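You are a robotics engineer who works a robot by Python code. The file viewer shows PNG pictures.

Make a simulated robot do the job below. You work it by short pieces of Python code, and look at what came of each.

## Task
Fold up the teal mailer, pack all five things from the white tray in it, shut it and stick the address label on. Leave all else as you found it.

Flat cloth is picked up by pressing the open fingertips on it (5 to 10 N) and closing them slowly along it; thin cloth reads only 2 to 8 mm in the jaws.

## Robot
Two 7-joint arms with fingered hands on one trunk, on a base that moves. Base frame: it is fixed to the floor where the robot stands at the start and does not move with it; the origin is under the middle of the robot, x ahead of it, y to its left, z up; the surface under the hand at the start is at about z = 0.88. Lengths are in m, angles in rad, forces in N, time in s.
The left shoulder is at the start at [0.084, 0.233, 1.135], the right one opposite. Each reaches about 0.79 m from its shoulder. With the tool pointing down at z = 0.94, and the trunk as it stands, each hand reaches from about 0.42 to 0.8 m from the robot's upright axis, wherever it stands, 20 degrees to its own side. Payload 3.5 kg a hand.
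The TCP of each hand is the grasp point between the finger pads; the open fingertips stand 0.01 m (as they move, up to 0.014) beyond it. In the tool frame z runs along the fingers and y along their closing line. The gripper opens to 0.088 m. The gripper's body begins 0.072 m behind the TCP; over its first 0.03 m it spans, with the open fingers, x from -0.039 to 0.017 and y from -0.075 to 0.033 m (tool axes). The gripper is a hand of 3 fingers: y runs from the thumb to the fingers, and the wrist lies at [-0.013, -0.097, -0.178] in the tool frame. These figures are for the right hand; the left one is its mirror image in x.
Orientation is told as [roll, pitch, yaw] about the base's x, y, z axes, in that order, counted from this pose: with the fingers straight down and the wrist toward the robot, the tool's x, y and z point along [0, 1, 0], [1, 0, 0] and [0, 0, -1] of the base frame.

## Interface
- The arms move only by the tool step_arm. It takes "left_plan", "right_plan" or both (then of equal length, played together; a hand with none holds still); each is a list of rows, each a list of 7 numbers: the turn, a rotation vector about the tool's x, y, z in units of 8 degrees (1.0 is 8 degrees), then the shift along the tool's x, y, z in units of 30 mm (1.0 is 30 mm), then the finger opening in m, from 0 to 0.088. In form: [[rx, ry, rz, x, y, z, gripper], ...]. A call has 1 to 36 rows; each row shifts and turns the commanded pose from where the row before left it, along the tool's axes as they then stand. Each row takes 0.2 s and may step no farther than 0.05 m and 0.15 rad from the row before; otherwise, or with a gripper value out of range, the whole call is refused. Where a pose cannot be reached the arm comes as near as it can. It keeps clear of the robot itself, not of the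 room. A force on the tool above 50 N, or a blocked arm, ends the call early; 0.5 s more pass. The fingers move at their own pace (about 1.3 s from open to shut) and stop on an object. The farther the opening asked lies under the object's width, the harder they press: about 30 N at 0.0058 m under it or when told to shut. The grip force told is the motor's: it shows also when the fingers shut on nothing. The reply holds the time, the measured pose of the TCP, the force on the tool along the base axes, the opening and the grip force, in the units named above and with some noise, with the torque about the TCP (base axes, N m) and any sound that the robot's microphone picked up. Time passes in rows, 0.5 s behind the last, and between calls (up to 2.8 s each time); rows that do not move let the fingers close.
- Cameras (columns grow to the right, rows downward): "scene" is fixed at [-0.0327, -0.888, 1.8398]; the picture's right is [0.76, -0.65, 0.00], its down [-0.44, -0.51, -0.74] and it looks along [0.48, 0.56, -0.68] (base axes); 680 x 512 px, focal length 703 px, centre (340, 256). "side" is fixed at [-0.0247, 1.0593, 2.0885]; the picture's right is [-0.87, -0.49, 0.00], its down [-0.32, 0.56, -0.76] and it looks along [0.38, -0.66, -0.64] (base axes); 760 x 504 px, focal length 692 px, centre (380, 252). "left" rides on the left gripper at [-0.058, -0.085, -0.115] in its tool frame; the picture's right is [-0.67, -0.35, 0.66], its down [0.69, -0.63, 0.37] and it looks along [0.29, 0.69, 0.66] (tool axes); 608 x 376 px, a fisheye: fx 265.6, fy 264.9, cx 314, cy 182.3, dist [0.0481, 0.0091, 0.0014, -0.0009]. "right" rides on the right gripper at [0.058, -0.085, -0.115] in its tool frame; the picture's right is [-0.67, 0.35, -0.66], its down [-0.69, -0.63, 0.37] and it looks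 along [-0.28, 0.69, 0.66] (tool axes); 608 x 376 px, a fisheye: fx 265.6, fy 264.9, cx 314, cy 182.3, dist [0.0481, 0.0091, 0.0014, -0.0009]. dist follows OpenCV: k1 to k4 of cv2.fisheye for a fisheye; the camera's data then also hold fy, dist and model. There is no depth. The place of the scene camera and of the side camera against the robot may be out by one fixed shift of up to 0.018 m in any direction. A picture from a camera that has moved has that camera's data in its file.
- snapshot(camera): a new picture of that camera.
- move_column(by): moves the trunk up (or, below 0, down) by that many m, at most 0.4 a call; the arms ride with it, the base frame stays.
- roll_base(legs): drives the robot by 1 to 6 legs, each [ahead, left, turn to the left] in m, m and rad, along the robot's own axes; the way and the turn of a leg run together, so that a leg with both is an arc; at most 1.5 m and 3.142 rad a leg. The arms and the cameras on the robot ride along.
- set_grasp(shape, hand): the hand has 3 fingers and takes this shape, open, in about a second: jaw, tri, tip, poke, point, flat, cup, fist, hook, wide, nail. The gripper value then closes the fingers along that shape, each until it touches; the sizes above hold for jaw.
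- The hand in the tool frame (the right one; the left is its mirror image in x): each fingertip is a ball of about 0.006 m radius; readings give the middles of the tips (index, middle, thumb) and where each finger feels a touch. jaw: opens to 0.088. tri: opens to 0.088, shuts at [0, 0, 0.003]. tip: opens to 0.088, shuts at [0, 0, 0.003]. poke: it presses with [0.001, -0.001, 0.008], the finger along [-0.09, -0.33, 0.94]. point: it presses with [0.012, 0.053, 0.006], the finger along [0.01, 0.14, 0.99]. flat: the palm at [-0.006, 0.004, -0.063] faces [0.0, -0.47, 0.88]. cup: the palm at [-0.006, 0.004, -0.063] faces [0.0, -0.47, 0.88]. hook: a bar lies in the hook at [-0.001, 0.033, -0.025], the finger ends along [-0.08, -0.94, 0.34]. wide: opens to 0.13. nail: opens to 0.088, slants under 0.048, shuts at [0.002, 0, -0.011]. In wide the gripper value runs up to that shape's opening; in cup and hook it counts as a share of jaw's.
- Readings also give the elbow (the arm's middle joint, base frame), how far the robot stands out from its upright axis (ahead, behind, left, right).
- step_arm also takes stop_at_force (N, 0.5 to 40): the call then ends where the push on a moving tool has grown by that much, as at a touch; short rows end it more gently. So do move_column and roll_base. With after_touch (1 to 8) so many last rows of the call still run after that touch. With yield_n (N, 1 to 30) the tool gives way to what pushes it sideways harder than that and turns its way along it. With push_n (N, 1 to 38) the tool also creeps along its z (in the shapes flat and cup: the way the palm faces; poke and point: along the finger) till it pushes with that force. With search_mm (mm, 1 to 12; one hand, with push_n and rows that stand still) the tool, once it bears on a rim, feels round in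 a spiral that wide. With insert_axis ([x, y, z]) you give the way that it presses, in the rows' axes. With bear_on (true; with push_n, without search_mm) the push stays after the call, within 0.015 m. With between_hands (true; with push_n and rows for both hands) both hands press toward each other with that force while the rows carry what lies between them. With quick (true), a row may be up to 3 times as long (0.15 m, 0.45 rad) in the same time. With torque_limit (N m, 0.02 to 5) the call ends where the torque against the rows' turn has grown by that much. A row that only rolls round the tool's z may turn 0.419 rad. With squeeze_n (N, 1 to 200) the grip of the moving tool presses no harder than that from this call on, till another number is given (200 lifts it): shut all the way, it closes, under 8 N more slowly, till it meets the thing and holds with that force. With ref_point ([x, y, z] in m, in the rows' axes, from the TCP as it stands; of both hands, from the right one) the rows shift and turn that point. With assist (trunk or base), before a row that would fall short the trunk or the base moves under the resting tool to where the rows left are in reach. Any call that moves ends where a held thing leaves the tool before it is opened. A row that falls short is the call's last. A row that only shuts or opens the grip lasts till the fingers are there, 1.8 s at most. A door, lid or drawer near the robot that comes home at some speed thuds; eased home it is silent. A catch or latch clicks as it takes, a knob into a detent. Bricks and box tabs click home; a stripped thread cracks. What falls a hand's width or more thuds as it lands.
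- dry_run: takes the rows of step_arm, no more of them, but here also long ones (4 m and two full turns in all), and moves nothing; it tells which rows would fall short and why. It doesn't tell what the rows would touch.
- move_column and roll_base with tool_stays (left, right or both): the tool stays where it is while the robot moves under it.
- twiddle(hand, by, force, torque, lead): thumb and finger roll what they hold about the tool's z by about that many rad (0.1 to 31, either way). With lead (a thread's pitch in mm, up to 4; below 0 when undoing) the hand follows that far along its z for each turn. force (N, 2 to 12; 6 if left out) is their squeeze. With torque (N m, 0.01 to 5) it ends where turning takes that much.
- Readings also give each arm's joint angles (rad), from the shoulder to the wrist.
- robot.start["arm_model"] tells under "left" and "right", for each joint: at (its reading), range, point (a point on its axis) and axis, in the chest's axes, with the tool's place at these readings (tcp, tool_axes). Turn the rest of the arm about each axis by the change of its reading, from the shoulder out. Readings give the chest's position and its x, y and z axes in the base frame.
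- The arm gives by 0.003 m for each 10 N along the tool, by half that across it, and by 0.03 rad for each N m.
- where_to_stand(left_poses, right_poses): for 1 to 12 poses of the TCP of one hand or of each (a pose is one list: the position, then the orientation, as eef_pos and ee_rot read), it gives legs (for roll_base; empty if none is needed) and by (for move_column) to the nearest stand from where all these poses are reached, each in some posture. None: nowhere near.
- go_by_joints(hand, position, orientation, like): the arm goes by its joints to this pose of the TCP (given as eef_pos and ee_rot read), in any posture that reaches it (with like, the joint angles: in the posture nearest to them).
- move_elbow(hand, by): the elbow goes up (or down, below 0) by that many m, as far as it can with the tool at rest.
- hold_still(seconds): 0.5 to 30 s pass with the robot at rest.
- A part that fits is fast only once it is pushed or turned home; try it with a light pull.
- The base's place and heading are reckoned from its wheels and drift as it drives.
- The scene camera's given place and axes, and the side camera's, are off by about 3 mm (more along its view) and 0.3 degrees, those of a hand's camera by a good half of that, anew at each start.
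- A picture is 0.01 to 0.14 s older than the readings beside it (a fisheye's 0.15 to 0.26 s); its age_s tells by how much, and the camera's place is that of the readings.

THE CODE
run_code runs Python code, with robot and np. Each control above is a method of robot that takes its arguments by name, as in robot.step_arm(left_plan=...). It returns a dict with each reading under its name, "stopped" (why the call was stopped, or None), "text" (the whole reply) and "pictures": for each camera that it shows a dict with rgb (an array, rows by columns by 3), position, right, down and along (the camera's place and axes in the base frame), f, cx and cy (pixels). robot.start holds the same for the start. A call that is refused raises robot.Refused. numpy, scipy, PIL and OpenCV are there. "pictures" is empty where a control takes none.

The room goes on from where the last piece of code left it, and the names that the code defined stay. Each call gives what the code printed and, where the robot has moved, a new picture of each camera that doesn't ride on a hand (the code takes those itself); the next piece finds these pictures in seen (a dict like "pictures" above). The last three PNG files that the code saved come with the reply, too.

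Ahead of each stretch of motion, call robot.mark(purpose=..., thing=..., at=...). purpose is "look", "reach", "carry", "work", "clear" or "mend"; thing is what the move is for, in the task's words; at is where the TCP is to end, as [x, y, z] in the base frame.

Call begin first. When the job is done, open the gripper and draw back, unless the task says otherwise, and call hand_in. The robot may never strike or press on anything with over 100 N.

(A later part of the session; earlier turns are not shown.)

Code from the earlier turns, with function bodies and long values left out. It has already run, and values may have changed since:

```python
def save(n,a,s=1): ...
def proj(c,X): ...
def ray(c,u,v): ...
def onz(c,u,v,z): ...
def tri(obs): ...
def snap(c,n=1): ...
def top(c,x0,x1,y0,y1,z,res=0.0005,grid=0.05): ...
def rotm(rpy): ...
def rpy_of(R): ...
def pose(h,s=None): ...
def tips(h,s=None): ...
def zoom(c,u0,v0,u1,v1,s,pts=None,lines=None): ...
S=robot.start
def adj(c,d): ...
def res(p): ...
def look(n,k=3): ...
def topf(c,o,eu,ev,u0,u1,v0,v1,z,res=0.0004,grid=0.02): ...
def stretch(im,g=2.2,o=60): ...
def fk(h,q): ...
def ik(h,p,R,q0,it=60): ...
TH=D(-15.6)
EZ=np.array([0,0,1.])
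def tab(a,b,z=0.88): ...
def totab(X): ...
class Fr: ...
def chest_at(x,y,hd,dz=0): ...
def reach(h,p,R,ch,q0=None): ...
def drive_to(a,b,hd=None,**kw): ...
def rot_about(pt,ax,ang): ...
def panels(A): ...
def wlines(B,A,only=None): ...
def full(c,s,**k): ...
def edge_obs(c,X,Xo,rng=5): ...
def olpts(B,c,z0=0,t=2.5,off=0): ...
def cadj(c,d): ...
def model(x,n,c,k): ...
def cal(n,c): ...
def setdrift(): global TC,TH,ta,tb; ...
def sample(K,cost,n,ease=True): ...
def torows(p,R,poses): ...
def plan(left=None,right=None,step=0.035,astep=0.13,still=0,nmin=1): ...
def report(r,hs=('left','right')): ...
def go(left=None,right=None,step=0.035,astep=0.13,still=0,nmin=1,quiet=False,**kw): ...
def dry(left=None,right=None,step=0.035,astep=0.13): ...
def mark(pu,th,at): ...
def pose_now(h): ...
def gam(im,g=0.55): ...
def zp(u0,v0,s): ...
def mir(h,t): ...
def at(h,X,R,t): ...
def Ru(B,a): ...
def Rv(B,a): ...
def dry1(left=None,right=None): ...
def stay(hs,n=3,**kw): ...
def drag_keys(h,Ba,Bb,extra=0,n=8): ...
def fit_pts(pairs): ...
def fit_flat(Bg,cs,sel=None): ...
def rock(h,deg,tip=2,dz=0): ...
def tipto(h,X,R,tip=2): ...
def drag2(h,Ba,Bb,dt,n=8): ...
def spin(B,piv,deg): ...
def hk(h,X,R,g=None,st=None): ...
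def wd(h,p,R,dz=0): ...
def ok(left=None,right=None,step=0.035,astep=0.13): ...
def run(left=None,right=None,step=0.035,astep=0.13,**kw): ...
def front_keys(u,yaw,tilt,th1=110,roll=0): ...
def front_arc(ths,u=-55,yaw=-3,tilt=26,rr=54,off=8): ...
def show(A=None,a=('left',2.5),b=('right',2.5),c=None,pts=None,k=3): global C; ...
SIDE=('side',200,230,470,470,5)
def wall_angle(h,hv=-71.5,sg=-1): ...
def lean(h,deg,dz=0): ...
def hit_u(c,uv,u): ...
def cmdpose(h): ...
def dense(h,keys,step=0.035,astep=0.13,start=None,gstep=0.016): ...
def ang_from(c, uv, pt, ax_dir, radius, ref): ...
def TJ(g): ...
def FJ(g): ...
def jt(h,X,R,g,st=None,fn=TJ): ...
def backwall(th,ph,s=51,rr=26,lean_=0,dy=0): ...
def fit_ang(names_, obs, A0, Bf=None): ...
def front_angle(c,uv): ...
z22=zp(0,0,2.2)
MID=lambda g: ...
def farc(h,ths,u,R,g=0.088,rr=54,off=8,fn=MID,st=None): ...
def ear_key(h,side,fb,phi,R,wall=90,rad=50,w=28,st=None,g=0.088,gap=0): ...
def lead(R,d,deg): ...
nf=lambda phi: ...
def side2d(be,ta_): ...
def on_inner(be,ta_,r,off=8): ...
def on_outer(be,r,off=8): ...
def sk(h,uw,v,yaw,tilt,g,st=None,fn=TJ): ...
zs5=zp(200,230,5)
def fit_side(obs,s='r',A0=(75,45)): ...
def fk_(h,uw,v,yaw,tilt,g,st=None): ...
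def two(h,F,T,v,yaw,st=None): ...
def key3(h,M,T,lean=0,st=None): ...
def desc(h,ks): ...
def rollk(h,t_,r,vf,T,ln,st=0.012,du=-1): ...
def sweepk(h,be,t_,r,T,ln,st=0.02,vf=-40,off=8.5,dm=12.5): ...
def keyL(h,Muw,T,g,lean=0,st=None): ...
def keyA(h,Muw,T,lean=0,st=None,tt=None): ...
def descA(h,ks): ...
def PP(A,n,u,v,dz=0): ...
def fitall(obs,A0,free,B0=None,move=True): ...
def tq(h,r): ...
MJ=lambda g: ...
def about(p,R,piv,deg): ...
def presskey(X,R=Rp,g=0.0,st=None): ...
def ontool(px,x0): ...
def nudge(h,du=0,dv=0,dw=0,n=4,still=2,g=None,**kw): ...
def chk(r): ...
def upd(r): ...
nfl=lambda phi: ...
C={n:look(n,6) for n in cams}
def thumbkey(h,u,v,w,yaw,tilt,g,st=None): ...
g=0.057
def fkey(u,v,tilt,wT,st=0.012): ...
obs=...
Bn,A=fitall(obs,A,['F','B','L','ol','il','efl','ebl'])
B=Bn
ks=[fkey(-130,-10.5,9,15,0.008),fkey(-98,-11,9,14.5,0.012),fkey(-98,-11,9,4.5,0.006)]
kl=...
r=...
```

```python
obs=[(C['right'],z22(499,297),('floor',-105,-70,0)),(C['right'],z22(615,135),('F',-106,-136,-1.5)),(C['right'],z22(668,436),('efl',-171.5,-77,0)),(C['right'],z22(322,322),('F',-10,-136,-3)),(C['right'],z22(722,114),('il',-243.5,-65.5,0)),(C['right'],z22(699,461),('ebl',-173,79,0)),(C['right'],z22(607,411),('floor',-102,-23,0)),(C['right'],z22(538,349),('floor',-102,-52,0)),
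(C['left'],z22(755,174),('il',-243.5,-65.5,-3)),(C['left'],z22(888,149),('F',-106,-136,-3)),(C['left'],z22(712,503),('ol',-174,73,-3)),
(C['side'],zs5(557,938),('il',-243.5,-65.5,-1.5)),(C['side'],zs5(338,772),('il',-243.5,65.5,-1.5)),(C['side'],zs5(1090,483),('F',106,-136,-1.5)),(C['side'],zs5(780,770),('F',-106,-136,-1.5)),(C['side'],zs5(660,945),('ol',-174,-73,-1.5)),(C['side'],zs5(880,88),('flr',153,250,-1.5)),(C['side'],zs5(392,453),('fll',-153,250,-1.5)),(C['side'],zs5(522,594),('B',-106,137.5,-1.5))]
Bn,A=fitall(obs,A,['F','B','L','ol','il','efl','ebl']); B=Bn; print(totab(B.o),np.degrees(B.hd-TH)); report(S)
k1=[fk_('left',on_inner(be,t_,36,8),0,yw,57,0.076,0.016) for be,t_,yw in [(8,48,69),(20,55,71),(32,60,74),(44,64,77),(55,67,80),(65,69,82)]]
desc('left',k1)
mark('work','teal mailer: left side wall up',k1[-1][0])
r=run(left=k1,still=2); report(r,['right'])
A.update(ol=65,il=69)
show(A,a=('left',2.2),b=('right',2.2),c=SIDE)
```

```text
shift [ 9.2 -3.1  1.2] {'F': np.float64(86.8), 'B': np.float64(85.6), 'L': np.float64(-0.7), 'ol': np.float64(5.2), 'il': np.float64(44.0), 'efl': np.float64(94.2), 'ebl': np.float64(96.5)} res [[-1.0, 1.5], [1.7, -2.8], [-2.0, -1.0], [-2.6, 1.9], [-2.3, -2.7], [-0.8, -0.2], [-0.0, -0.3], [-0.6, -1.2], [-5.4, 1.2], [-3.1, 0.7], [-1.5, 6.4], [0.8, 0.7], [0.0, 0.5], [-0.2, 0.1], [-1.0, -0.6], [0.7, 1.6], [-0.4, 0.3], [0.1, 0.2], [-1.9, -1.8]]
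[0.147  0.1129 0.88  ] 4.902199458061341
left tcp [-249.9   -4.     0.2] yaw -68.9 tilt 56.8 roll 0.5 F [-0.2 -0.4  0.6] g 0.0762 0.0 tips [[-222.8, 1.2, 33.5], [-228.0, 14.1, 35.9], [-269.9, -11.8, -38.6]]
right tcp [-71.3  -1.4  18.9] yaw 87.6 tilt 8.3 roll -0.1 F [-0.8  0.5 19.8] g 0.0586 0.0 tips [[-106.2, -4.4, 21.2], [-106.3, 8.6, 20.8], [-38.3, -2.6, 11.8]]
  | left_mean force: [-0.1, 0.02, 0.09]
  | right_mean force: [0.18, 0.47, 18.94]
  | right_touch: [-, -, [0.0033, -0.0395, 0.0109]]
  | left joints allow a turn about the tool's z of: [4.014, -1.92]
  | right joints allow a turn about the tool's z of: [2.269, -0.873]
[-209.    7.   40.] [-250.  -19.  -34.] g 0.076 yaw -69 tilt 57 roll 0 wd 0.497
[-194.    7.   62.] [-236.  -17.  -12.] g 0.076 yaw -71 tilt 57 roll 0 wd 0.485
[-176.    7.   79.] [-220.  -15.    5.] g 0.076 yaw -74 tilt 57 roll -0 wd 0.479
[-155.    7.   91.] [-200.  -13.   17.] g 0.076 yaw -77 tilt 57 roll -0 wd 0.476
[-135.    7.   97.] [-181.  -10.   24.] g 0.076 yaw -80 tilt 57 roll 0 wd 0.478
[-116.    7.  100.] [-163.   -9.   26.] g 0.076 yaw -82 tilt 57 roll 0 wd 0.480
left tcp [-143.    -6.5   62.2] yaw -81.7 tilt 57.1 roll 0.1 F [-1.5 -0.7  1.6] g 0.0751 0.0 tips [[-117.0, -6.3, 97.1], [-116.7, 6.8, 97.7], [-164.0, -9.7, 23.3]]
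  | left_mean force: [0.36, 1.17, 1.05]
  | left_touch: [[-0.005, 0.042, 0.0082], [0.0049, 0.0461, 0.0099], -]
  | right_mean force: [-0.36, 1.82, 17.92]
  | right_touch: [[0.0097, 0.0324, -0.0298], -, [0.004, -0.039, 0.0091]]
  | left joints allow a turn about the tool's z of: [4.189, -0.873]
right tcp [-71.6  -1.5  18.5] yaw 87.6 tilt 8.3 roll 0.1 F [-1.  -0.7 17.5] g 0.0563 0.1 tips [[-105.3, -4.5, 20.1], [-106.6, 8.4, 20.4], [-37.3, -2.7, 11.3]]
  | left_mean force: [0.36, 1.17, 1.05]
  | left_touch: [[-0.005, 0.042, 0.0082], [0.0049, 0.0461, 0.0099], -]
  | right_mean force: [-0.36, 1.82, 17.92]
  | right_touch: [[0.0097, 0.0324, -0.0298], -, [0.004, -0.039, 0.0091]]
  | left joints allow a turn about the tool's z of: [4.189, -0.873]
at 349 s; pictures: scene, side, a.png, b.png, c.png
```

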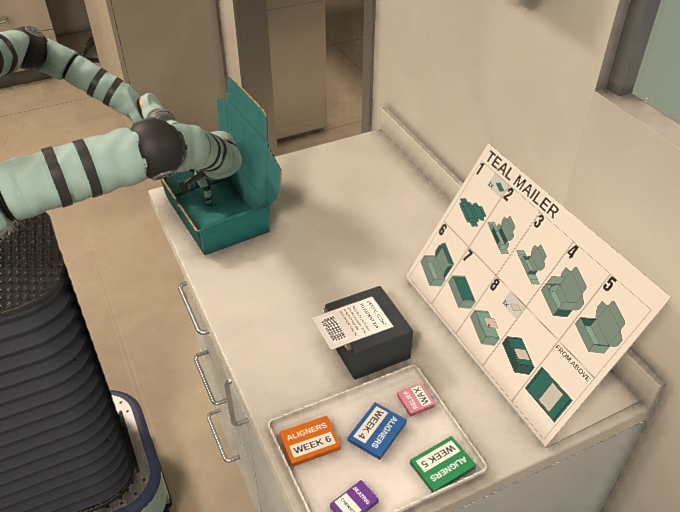

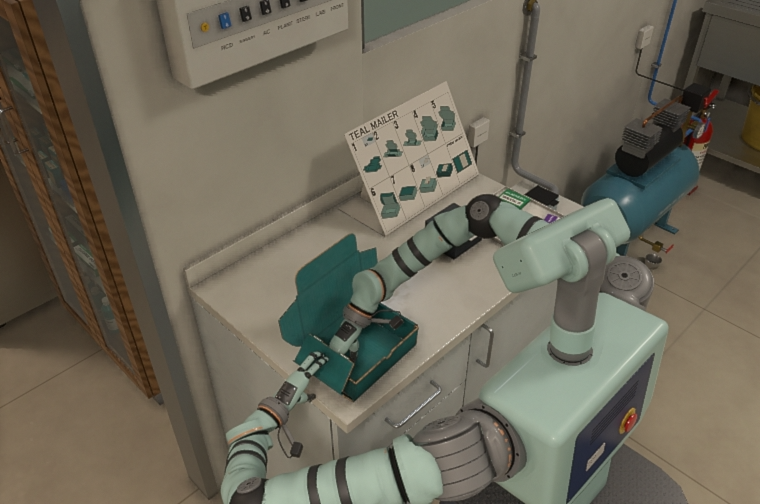

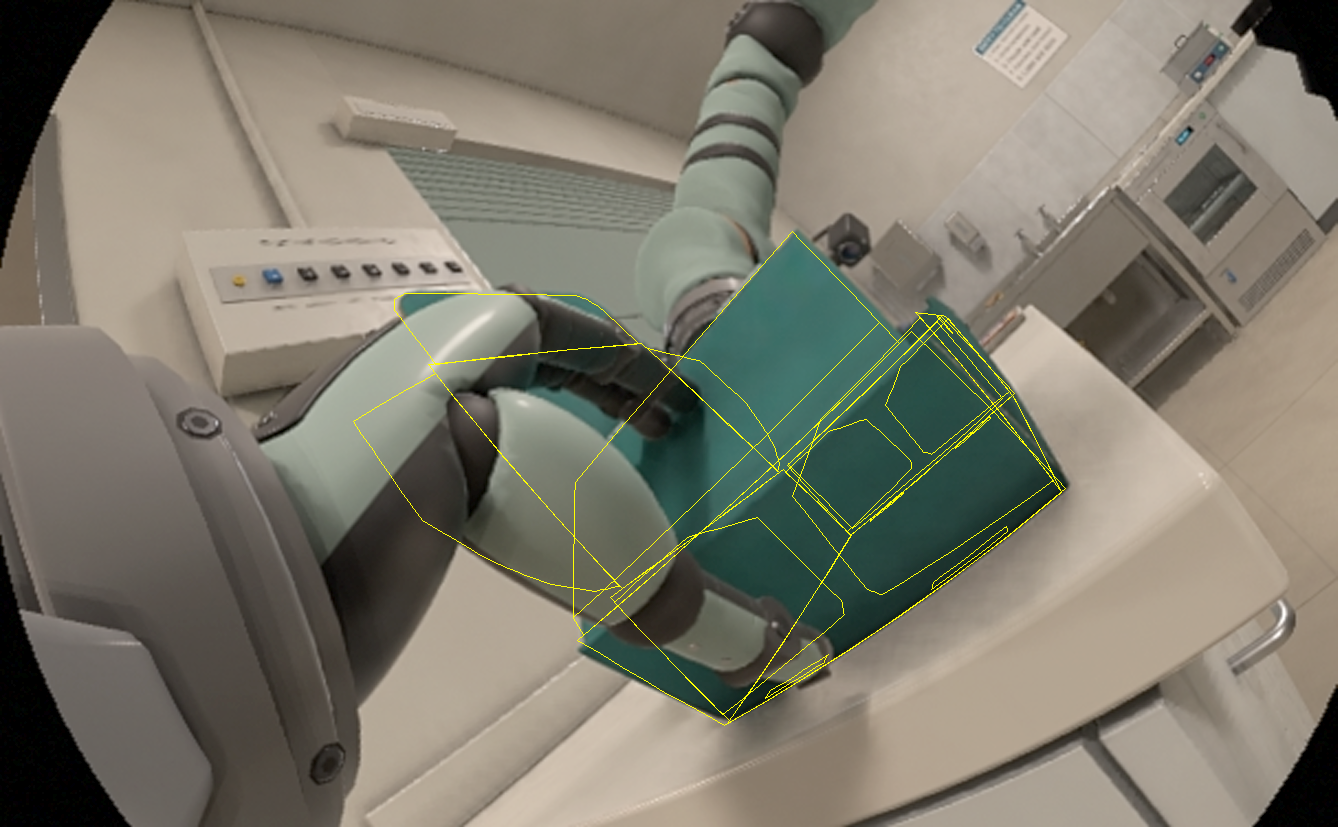

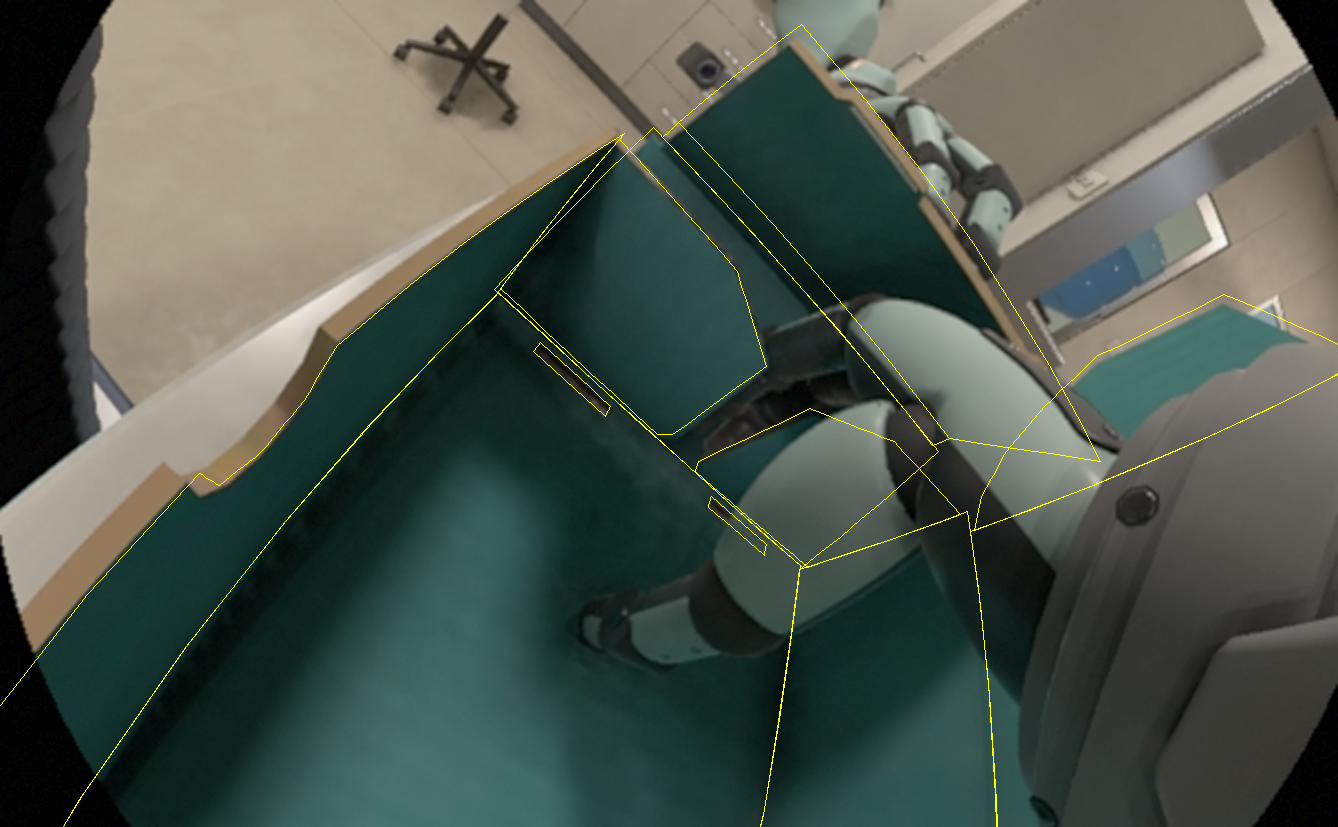

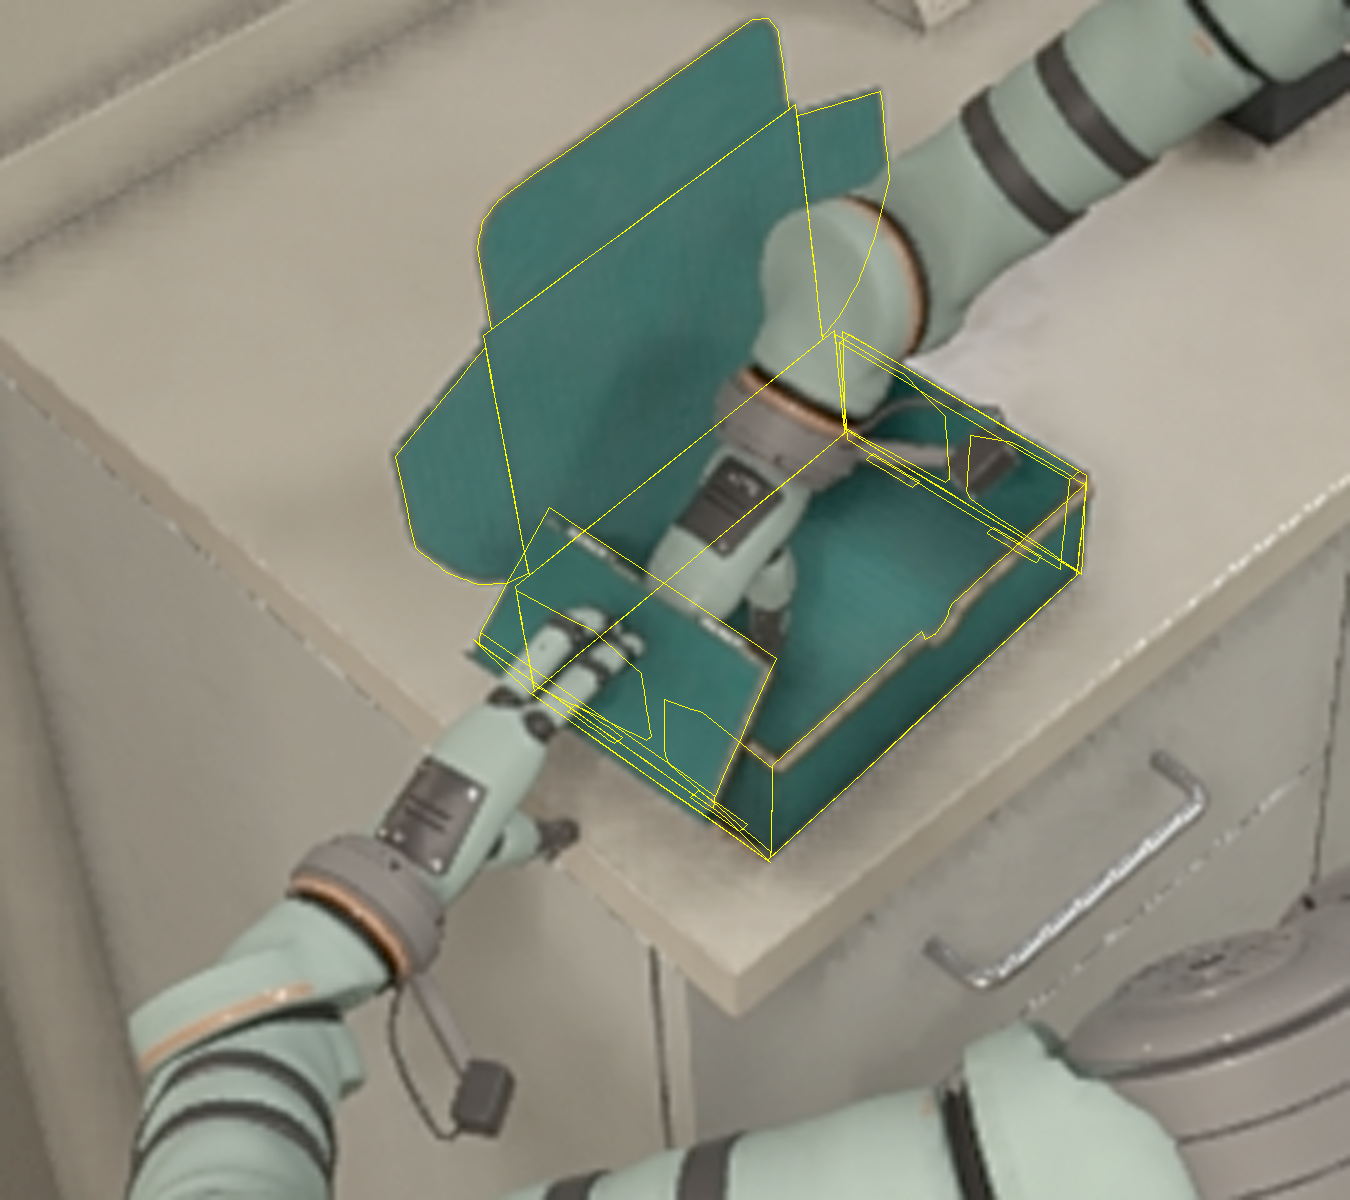

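```python
kl=[fk_('left',on_inner(54,68,35,8),0,81,57,0.076,0.02),fk_('left',on_inner(44,58,33,8),0,80,57,0.076,0.02)]
mark('work','teal mailer: left side wall up',kl[-1][0])
r=run(left=kl)
pr,Rr_=pose('right')
kr=[(pr+0.005*EZ-0.002*B.u,Rr_,0.057,0.012),(B.p(-84,-2,42),B.R(88,8),0.057,0.025),(B.p(-80,-2,76),B.R(86,6),0.057),(B.p(-15,0,72),B.R(68,2),0.057),(B.p(28,0,42),B.R(56),0.057),(B.p(32,0,15),B.R(55),0.057,0.025)]
mark('reach','teal mailer: hold its floor down',kr[-1][0])
r=run(right=kr,step=0.04)
if r['stopped']: r=run(right=kr[1:],step=0.04)
mark('work','teal mailer: hold its floor down',B.p(32,0,12))
r=stay(['right'],5,push_n=13,bear_on=True); report(r,['left'])
A.update(ol=40,il=54,efl=82,ebl=83)
show(A,a=('left',2.2),b=('right',2.2),c=SIDE)
```

```text
left tcp [-184.    -4.5   52.8] yaw -79.6 tilt 57.0 roll -0.7 F [-0.4  1.5  0.9] g 0.0741 0.0 tips [[-158.3, -4.9, 87.0], [-159.8, 10.4, 87.6], [-204.9, -8.5, 13.9]]
  | left_touch: [[-0.009, 0.0469, 0.0081], -, -]
  | right_touch: [[0.0092, 0.0317, -0.0306], -, [0.0042, -0.0387, 0.0084]]
  | left joints allow a turn about the tool's z of: [6.283, -1.047]
right tcp [35.9  1.8 12.7] yaw 55.2 tilt 0.8 roll 0.7 F [0.1 1.  9.1] g 0.0567 0.0 tips [[4.7, 16.5, 10.4], [11.7, 28.9, 9.9], [64.8, -19.1, 9.9]]
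  | left_touch: [[-0.0081, 0.049, 0.0081], -, -]
  | right_touch: [-, [-0.0104, 0.0349, 0.0102], [0.003, -0.0399, 0.0087]]
  | right joints allow a turn about the tool's z of: [1.745, -1.92]
right tcp [36.   1.7 12.7] yaw 55.2 tilt 0.6 roll 0.5 F [ 0.5  0.2 14.5] g 0.0579 0.1 tips [[4.8, 16.5, 10.3], [11.8, 28.8, 9.8], [65.8, -18.7, 9.6]]
  | left_mean force: [0.22, 0.42, -0.19]
  | left_touch: [[-0.0083, 0.0477, 0.0094], -, -]
  | right_mean force: [1.02, -0.36, 12.71]
  | right_still pressing with: 13
  | right_touch: [-, [-0.009, 0.0358, 0.0101], [0.0029, -0.0399, 0.0096]]
  | right joints allow a turn about the tool's z of: [2.443, -1.92]
left tcp [-183.2   -6.    51.6] yaw -79.6 tilt 57.0 roll -0.7 F [-0.1 -0.1  0.7] g 0.0761 0.0 tips [[-156.2, -6.7, 85.8], [-159.0, 9.0, 86.3], [-204.2, -10.0, 12.8]]
  | left_mean force: [0.22, 0.42, -0.19]
  | left_touch: [[-0.0083, 0.0477, 0.0094], -, -]
  | right_mean force: [1.02, -0.36, 12.71]
  | right_still pressing with: 13
  | right_touch: [-, [-0.009, 0.0358, 0.0101], [0.0029, -0.0399, 0.0096]]
  | right joints allow a turn about the tool's z of: [2.443, -1.92]
at 354 s; pictures: scene, side, a.png, b.png, c.png
```

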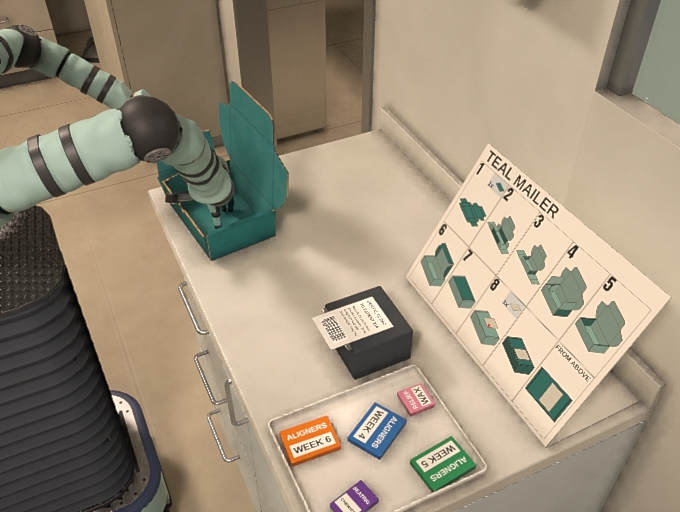

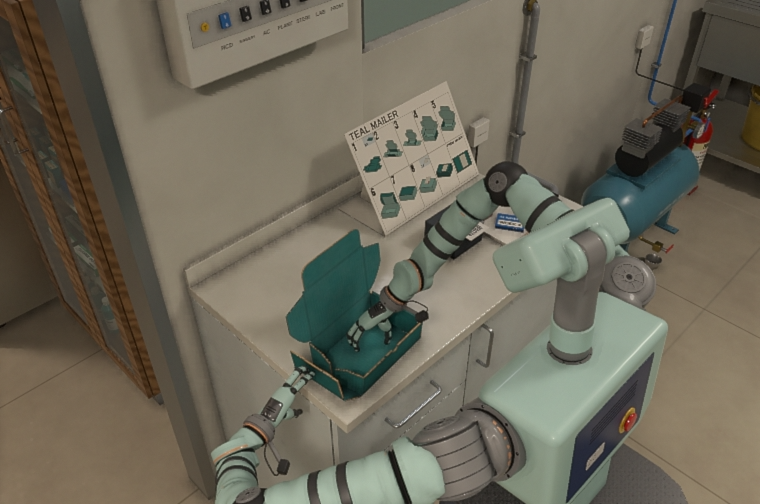

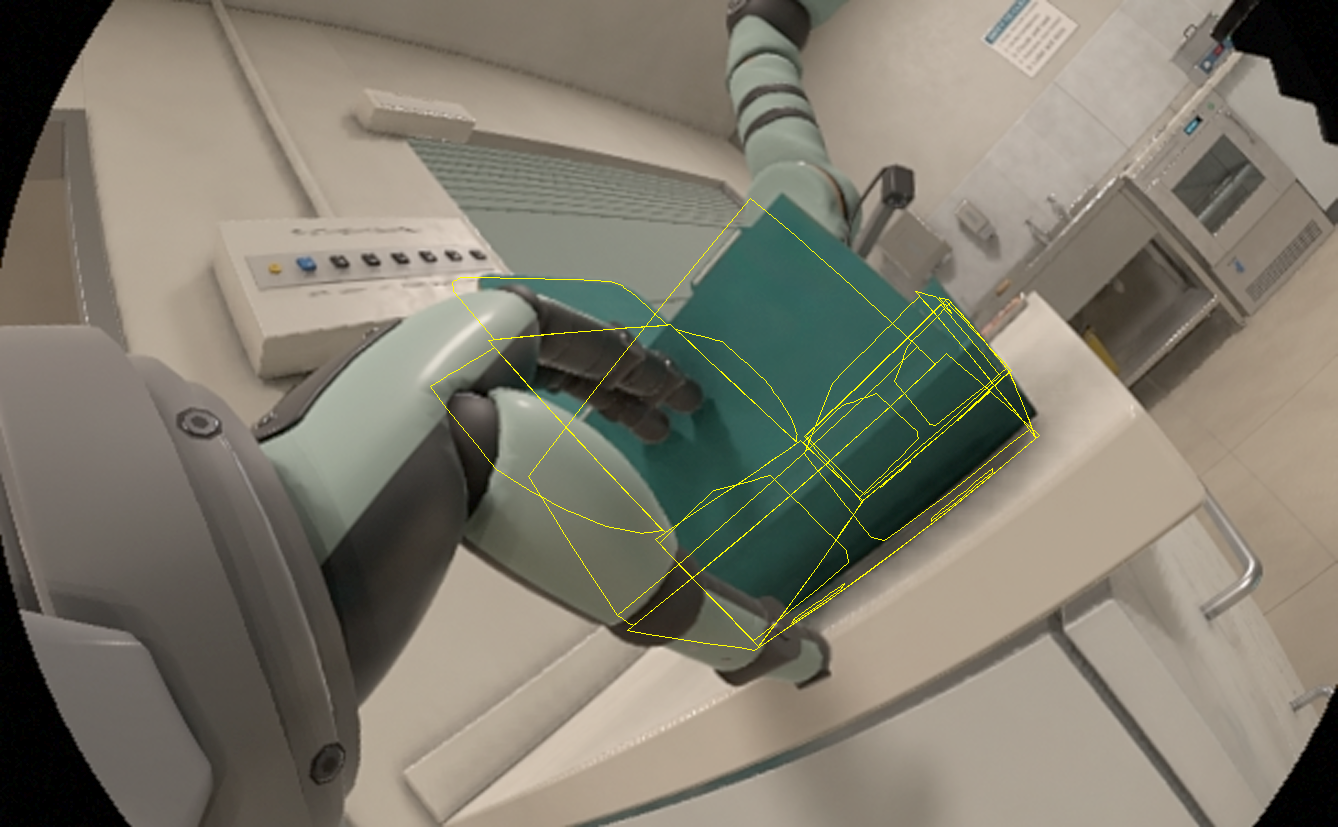

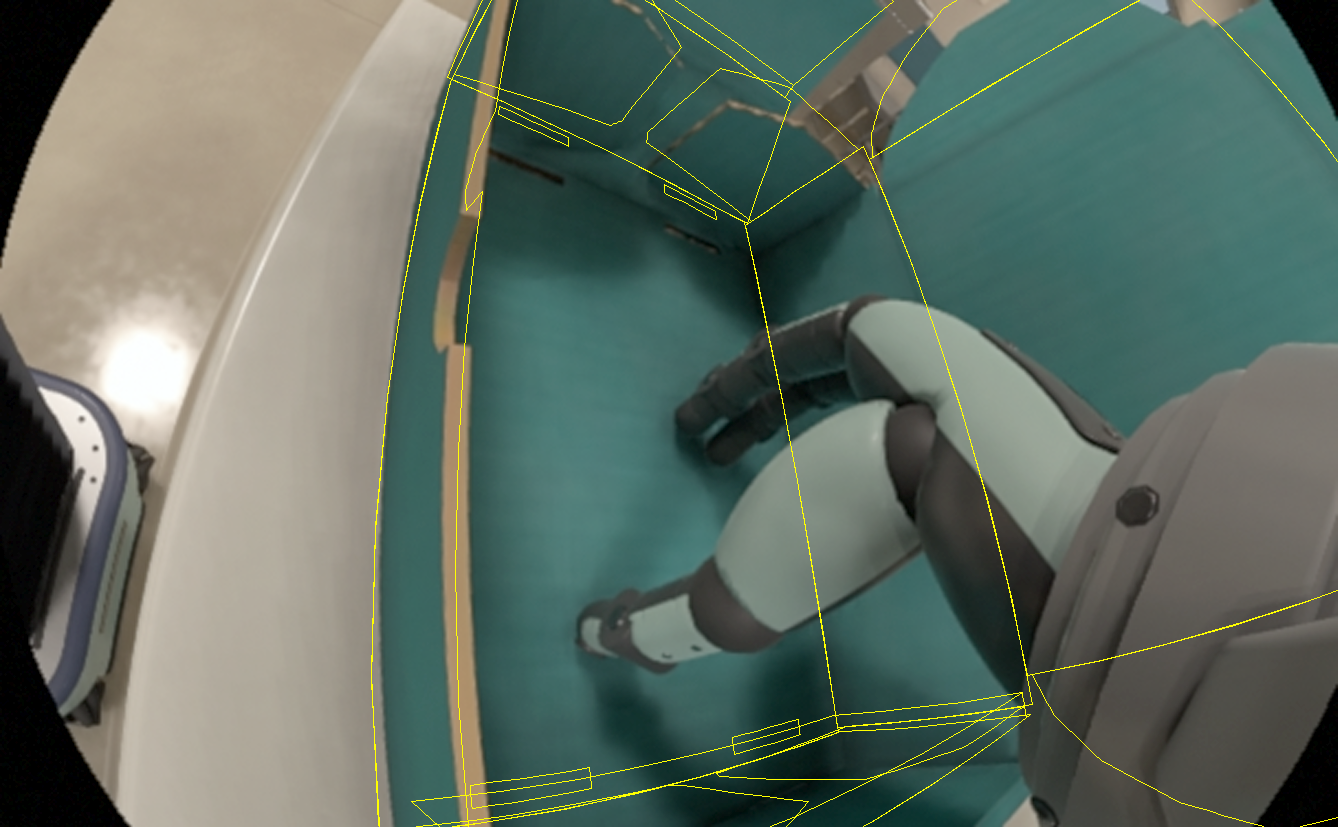

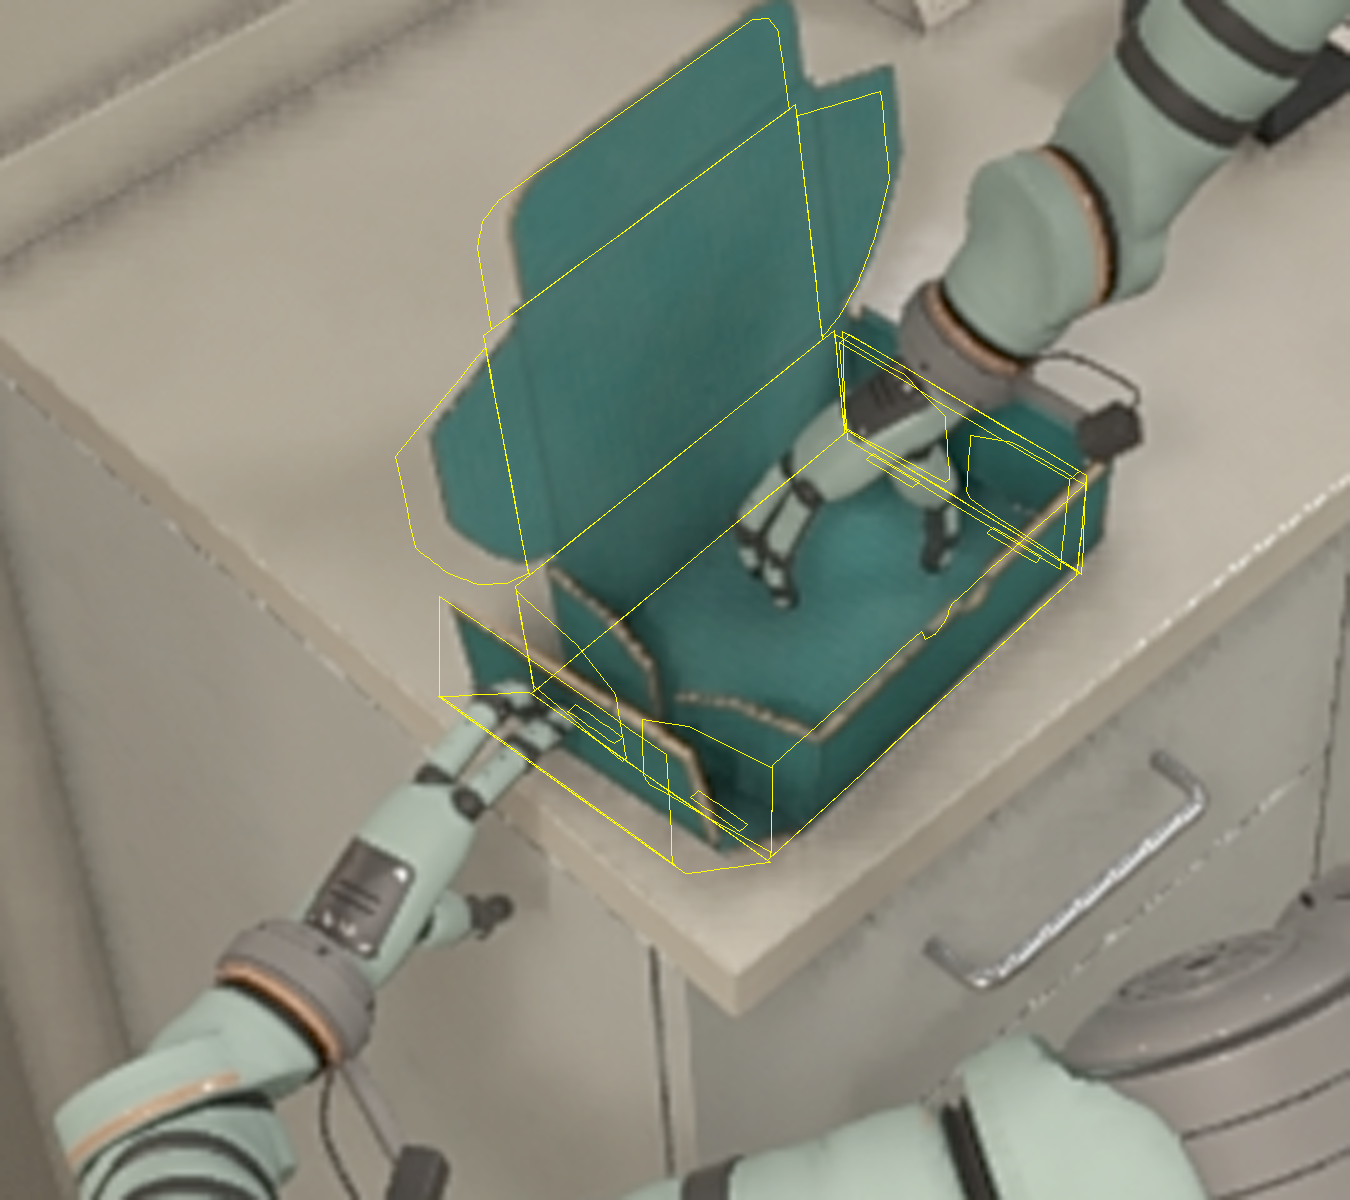

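```python
obs=[(C['right'],z22(563,181),('floor',-102,-23,0)),(C['right'],z22(720,253),('floor',-102,52,0)),(C['right'],z22(665,227),('floor',-102,23,0)),(C['right'],z22(873,184),('B',-106,137.5,-1.5)),(C['right'],z22(470,345),('F',10,-136,0)),(C['right'],z22(684,67),('efl',-173,-118,-1.5)),(C['right'],z22(729,102),('ebl',-173,119,-1.5)),
(C['left'],z22(784,193),('il',-243.5,-65.5,-3)),(C['left'],z22(934,284),('F',-106,-136,-3)),(C['left'],z22(1038,413),('floor',-108,-73,-2)),
(C['side'],zs5(690,752),('il',-243.5,-65.5,-1.5)),(C['side'],zs5(451,607),('il',-243.5,65.5,-1.5)),(C['side'],zs5(820,737),('F',-106,-136,-1.5)),(C['side'],zs5(722,852),('ol',-174,-73,-1.5)),(C['side'],zs5(891,65),('flr',153,250,-1.5)),(C['side'],zs5(430,438),('fll',-153,250,-1.5)),(C['side'],zs5(551,566),('B',-106,137.5,-1.5)),(C['side'],zs5(1105,547),('floor',108,-73,-2))]
Bn,A=fitall(obs,A,['F','B','L','ol','il','efl','ebl']); B=Bn; print(totab(B.o),np.degrees(B.hd-TH)); report(S)
k1=[fk_('left',on_inner(be,t_,r_,8),0,yw,57,0.076,0.014) for be,t_,r_,yw in [(42,55,36,81),(53,61,31,83),(64,66,30,85)]]
desc('left',k1)
mark('work','teal mailer: left side wall up',k1[-1][0])
r=run(left=k1,still=2); report(r,['right'])
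A.update(ol=64,il=66,efl=88,ebl=88)
show(A,a=('left',2.2),b=('right',2.2),c=SIDE)
```

```text
shift [23.6  1.9  2.4] {'F': np.float64(85.4), 'B': np.float64(84.6), 'L': np.float64(0.4), 'ol': np.float64(36.6), 'il': np.float64(45.2), 'efl': np.float64(80.6), 'ebl': np.float64(85.5)} res [[-0.8, 1.2], [-0.8, -1.3], [-0.3, -0.3], [1.8, -1.9], [0.2, -0.3], [-2.1, 1.0], [-0.1, 0.0], [-1.3, 2.0], [0.7, -1.3], [1.3, 3.2], [0.1, 0.6], [0.5, -0.5], [1.0, -0.8], [2.0, -0.2], [0.1, -0.8], [0.9, -1.2], [-0.6, -1.2], [0.1, -1.8]]
[0.1703 0.1168 0.88  ] 7.263448015228555
left tcp [-207.     0.6   51.6] yaw -81.9 tilt 57.0 roll -0.7 F [-0.1 -0.1  0.7] g 0.0761 0.0 tips [[-180.0, -1.2, 85.8], [-182.1, 14.6, 86.3], [-228.1, -2.5, 12.8]]
right tcp [12.4 -0.7 12.7] yaw 52.8 tilt 0.6 roll 0.5 F [ 0.5  0.2 14.5] g 0.0579 0.1 tips [[-18.2, 15.3, 10.3], [-10.7, 27.4, 9.8], [41.3, -22.3, 9.6]]
  | left_mean force: [0.22, 0.42, -0.19]
  | left_touch: [[-0.0083, 0.0477, 0.0094], -, -]
  | right_mean force: [1.02, -0.36, 12.71]
  | right_still pressing with: 13
  | right_touch: [-, [-0.009, 0.0358, 0.0101], [0.0029, -0.0399, 0.0096]]
  | right joints allow a turn about the tool's z of: [2.443, -1.92]
[-164.    7.   89.] [-210.   -9.   15.] g 0.076 yaw -81 tilt 57 roll -0 wd 0.475
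[-144.    7.   93.] [-191.   -8.   19.] g 0.076 yaw -83 tilt 57 roll 0 wd 0.476
[-124.    7.   96.] [-170.   -6.   22.] g 0.076 yaw -85 tilt 57 roll 0 wd 0.479
left tcp [-147.4   -3.7   61.7] yaw -84.9 tilt 57.0 roll -0.5 F [-0.5  0.6  1. ] g 0.0749 0.0 tips [[-120.5, -5.6, 96.9], [-121.3, 7.8, 97.4], [-168.6, -5.7, 22.8]]
  | left_mean force: [0.25, 1.09, 0.48]
  | left_touch: [-, [0.0055, 0.0464, 0.0103], -]
  | right_mean force: [0.37, -0.97, 12.24]
  | right_still pressing with: 13
  | right_touch: [-, [-0.0092, 0.0345, 0.0099], [0.0028, -0.0395, 0.0084]]
  | left joints allow a turn about the tool's z of: [4.189, -0.873]
right tcp [12.7 -0.8 12.8] yaw 52.9 tilt 0.8 roll 0.5 F [ 1.4  1.4 12. ] g 0.0568 0.0 tips [[-17.9, 15.3, 10.5], [-10.4, 27.3, 10.0], [41.6, -22.3, 9.6]]
  | left_mean force: [0.25, 1.09, 0.48]
  | left_touch: [-, [0.0055, 0.0464, 0.0103], -]
  | right_mean force: [0.37, -0.97, 12.24]
  | right_still pressing with: 13
  | right_touch: [-, [-0.0092, 0.0345, 0.0099], [0.0028, -0.0395, 0.0084]]
  | left joints allow a turn about the tool's z of: [4.189, -0.873]
at 356 s; pictures: scene, side, a.png, b.png, c.png
```

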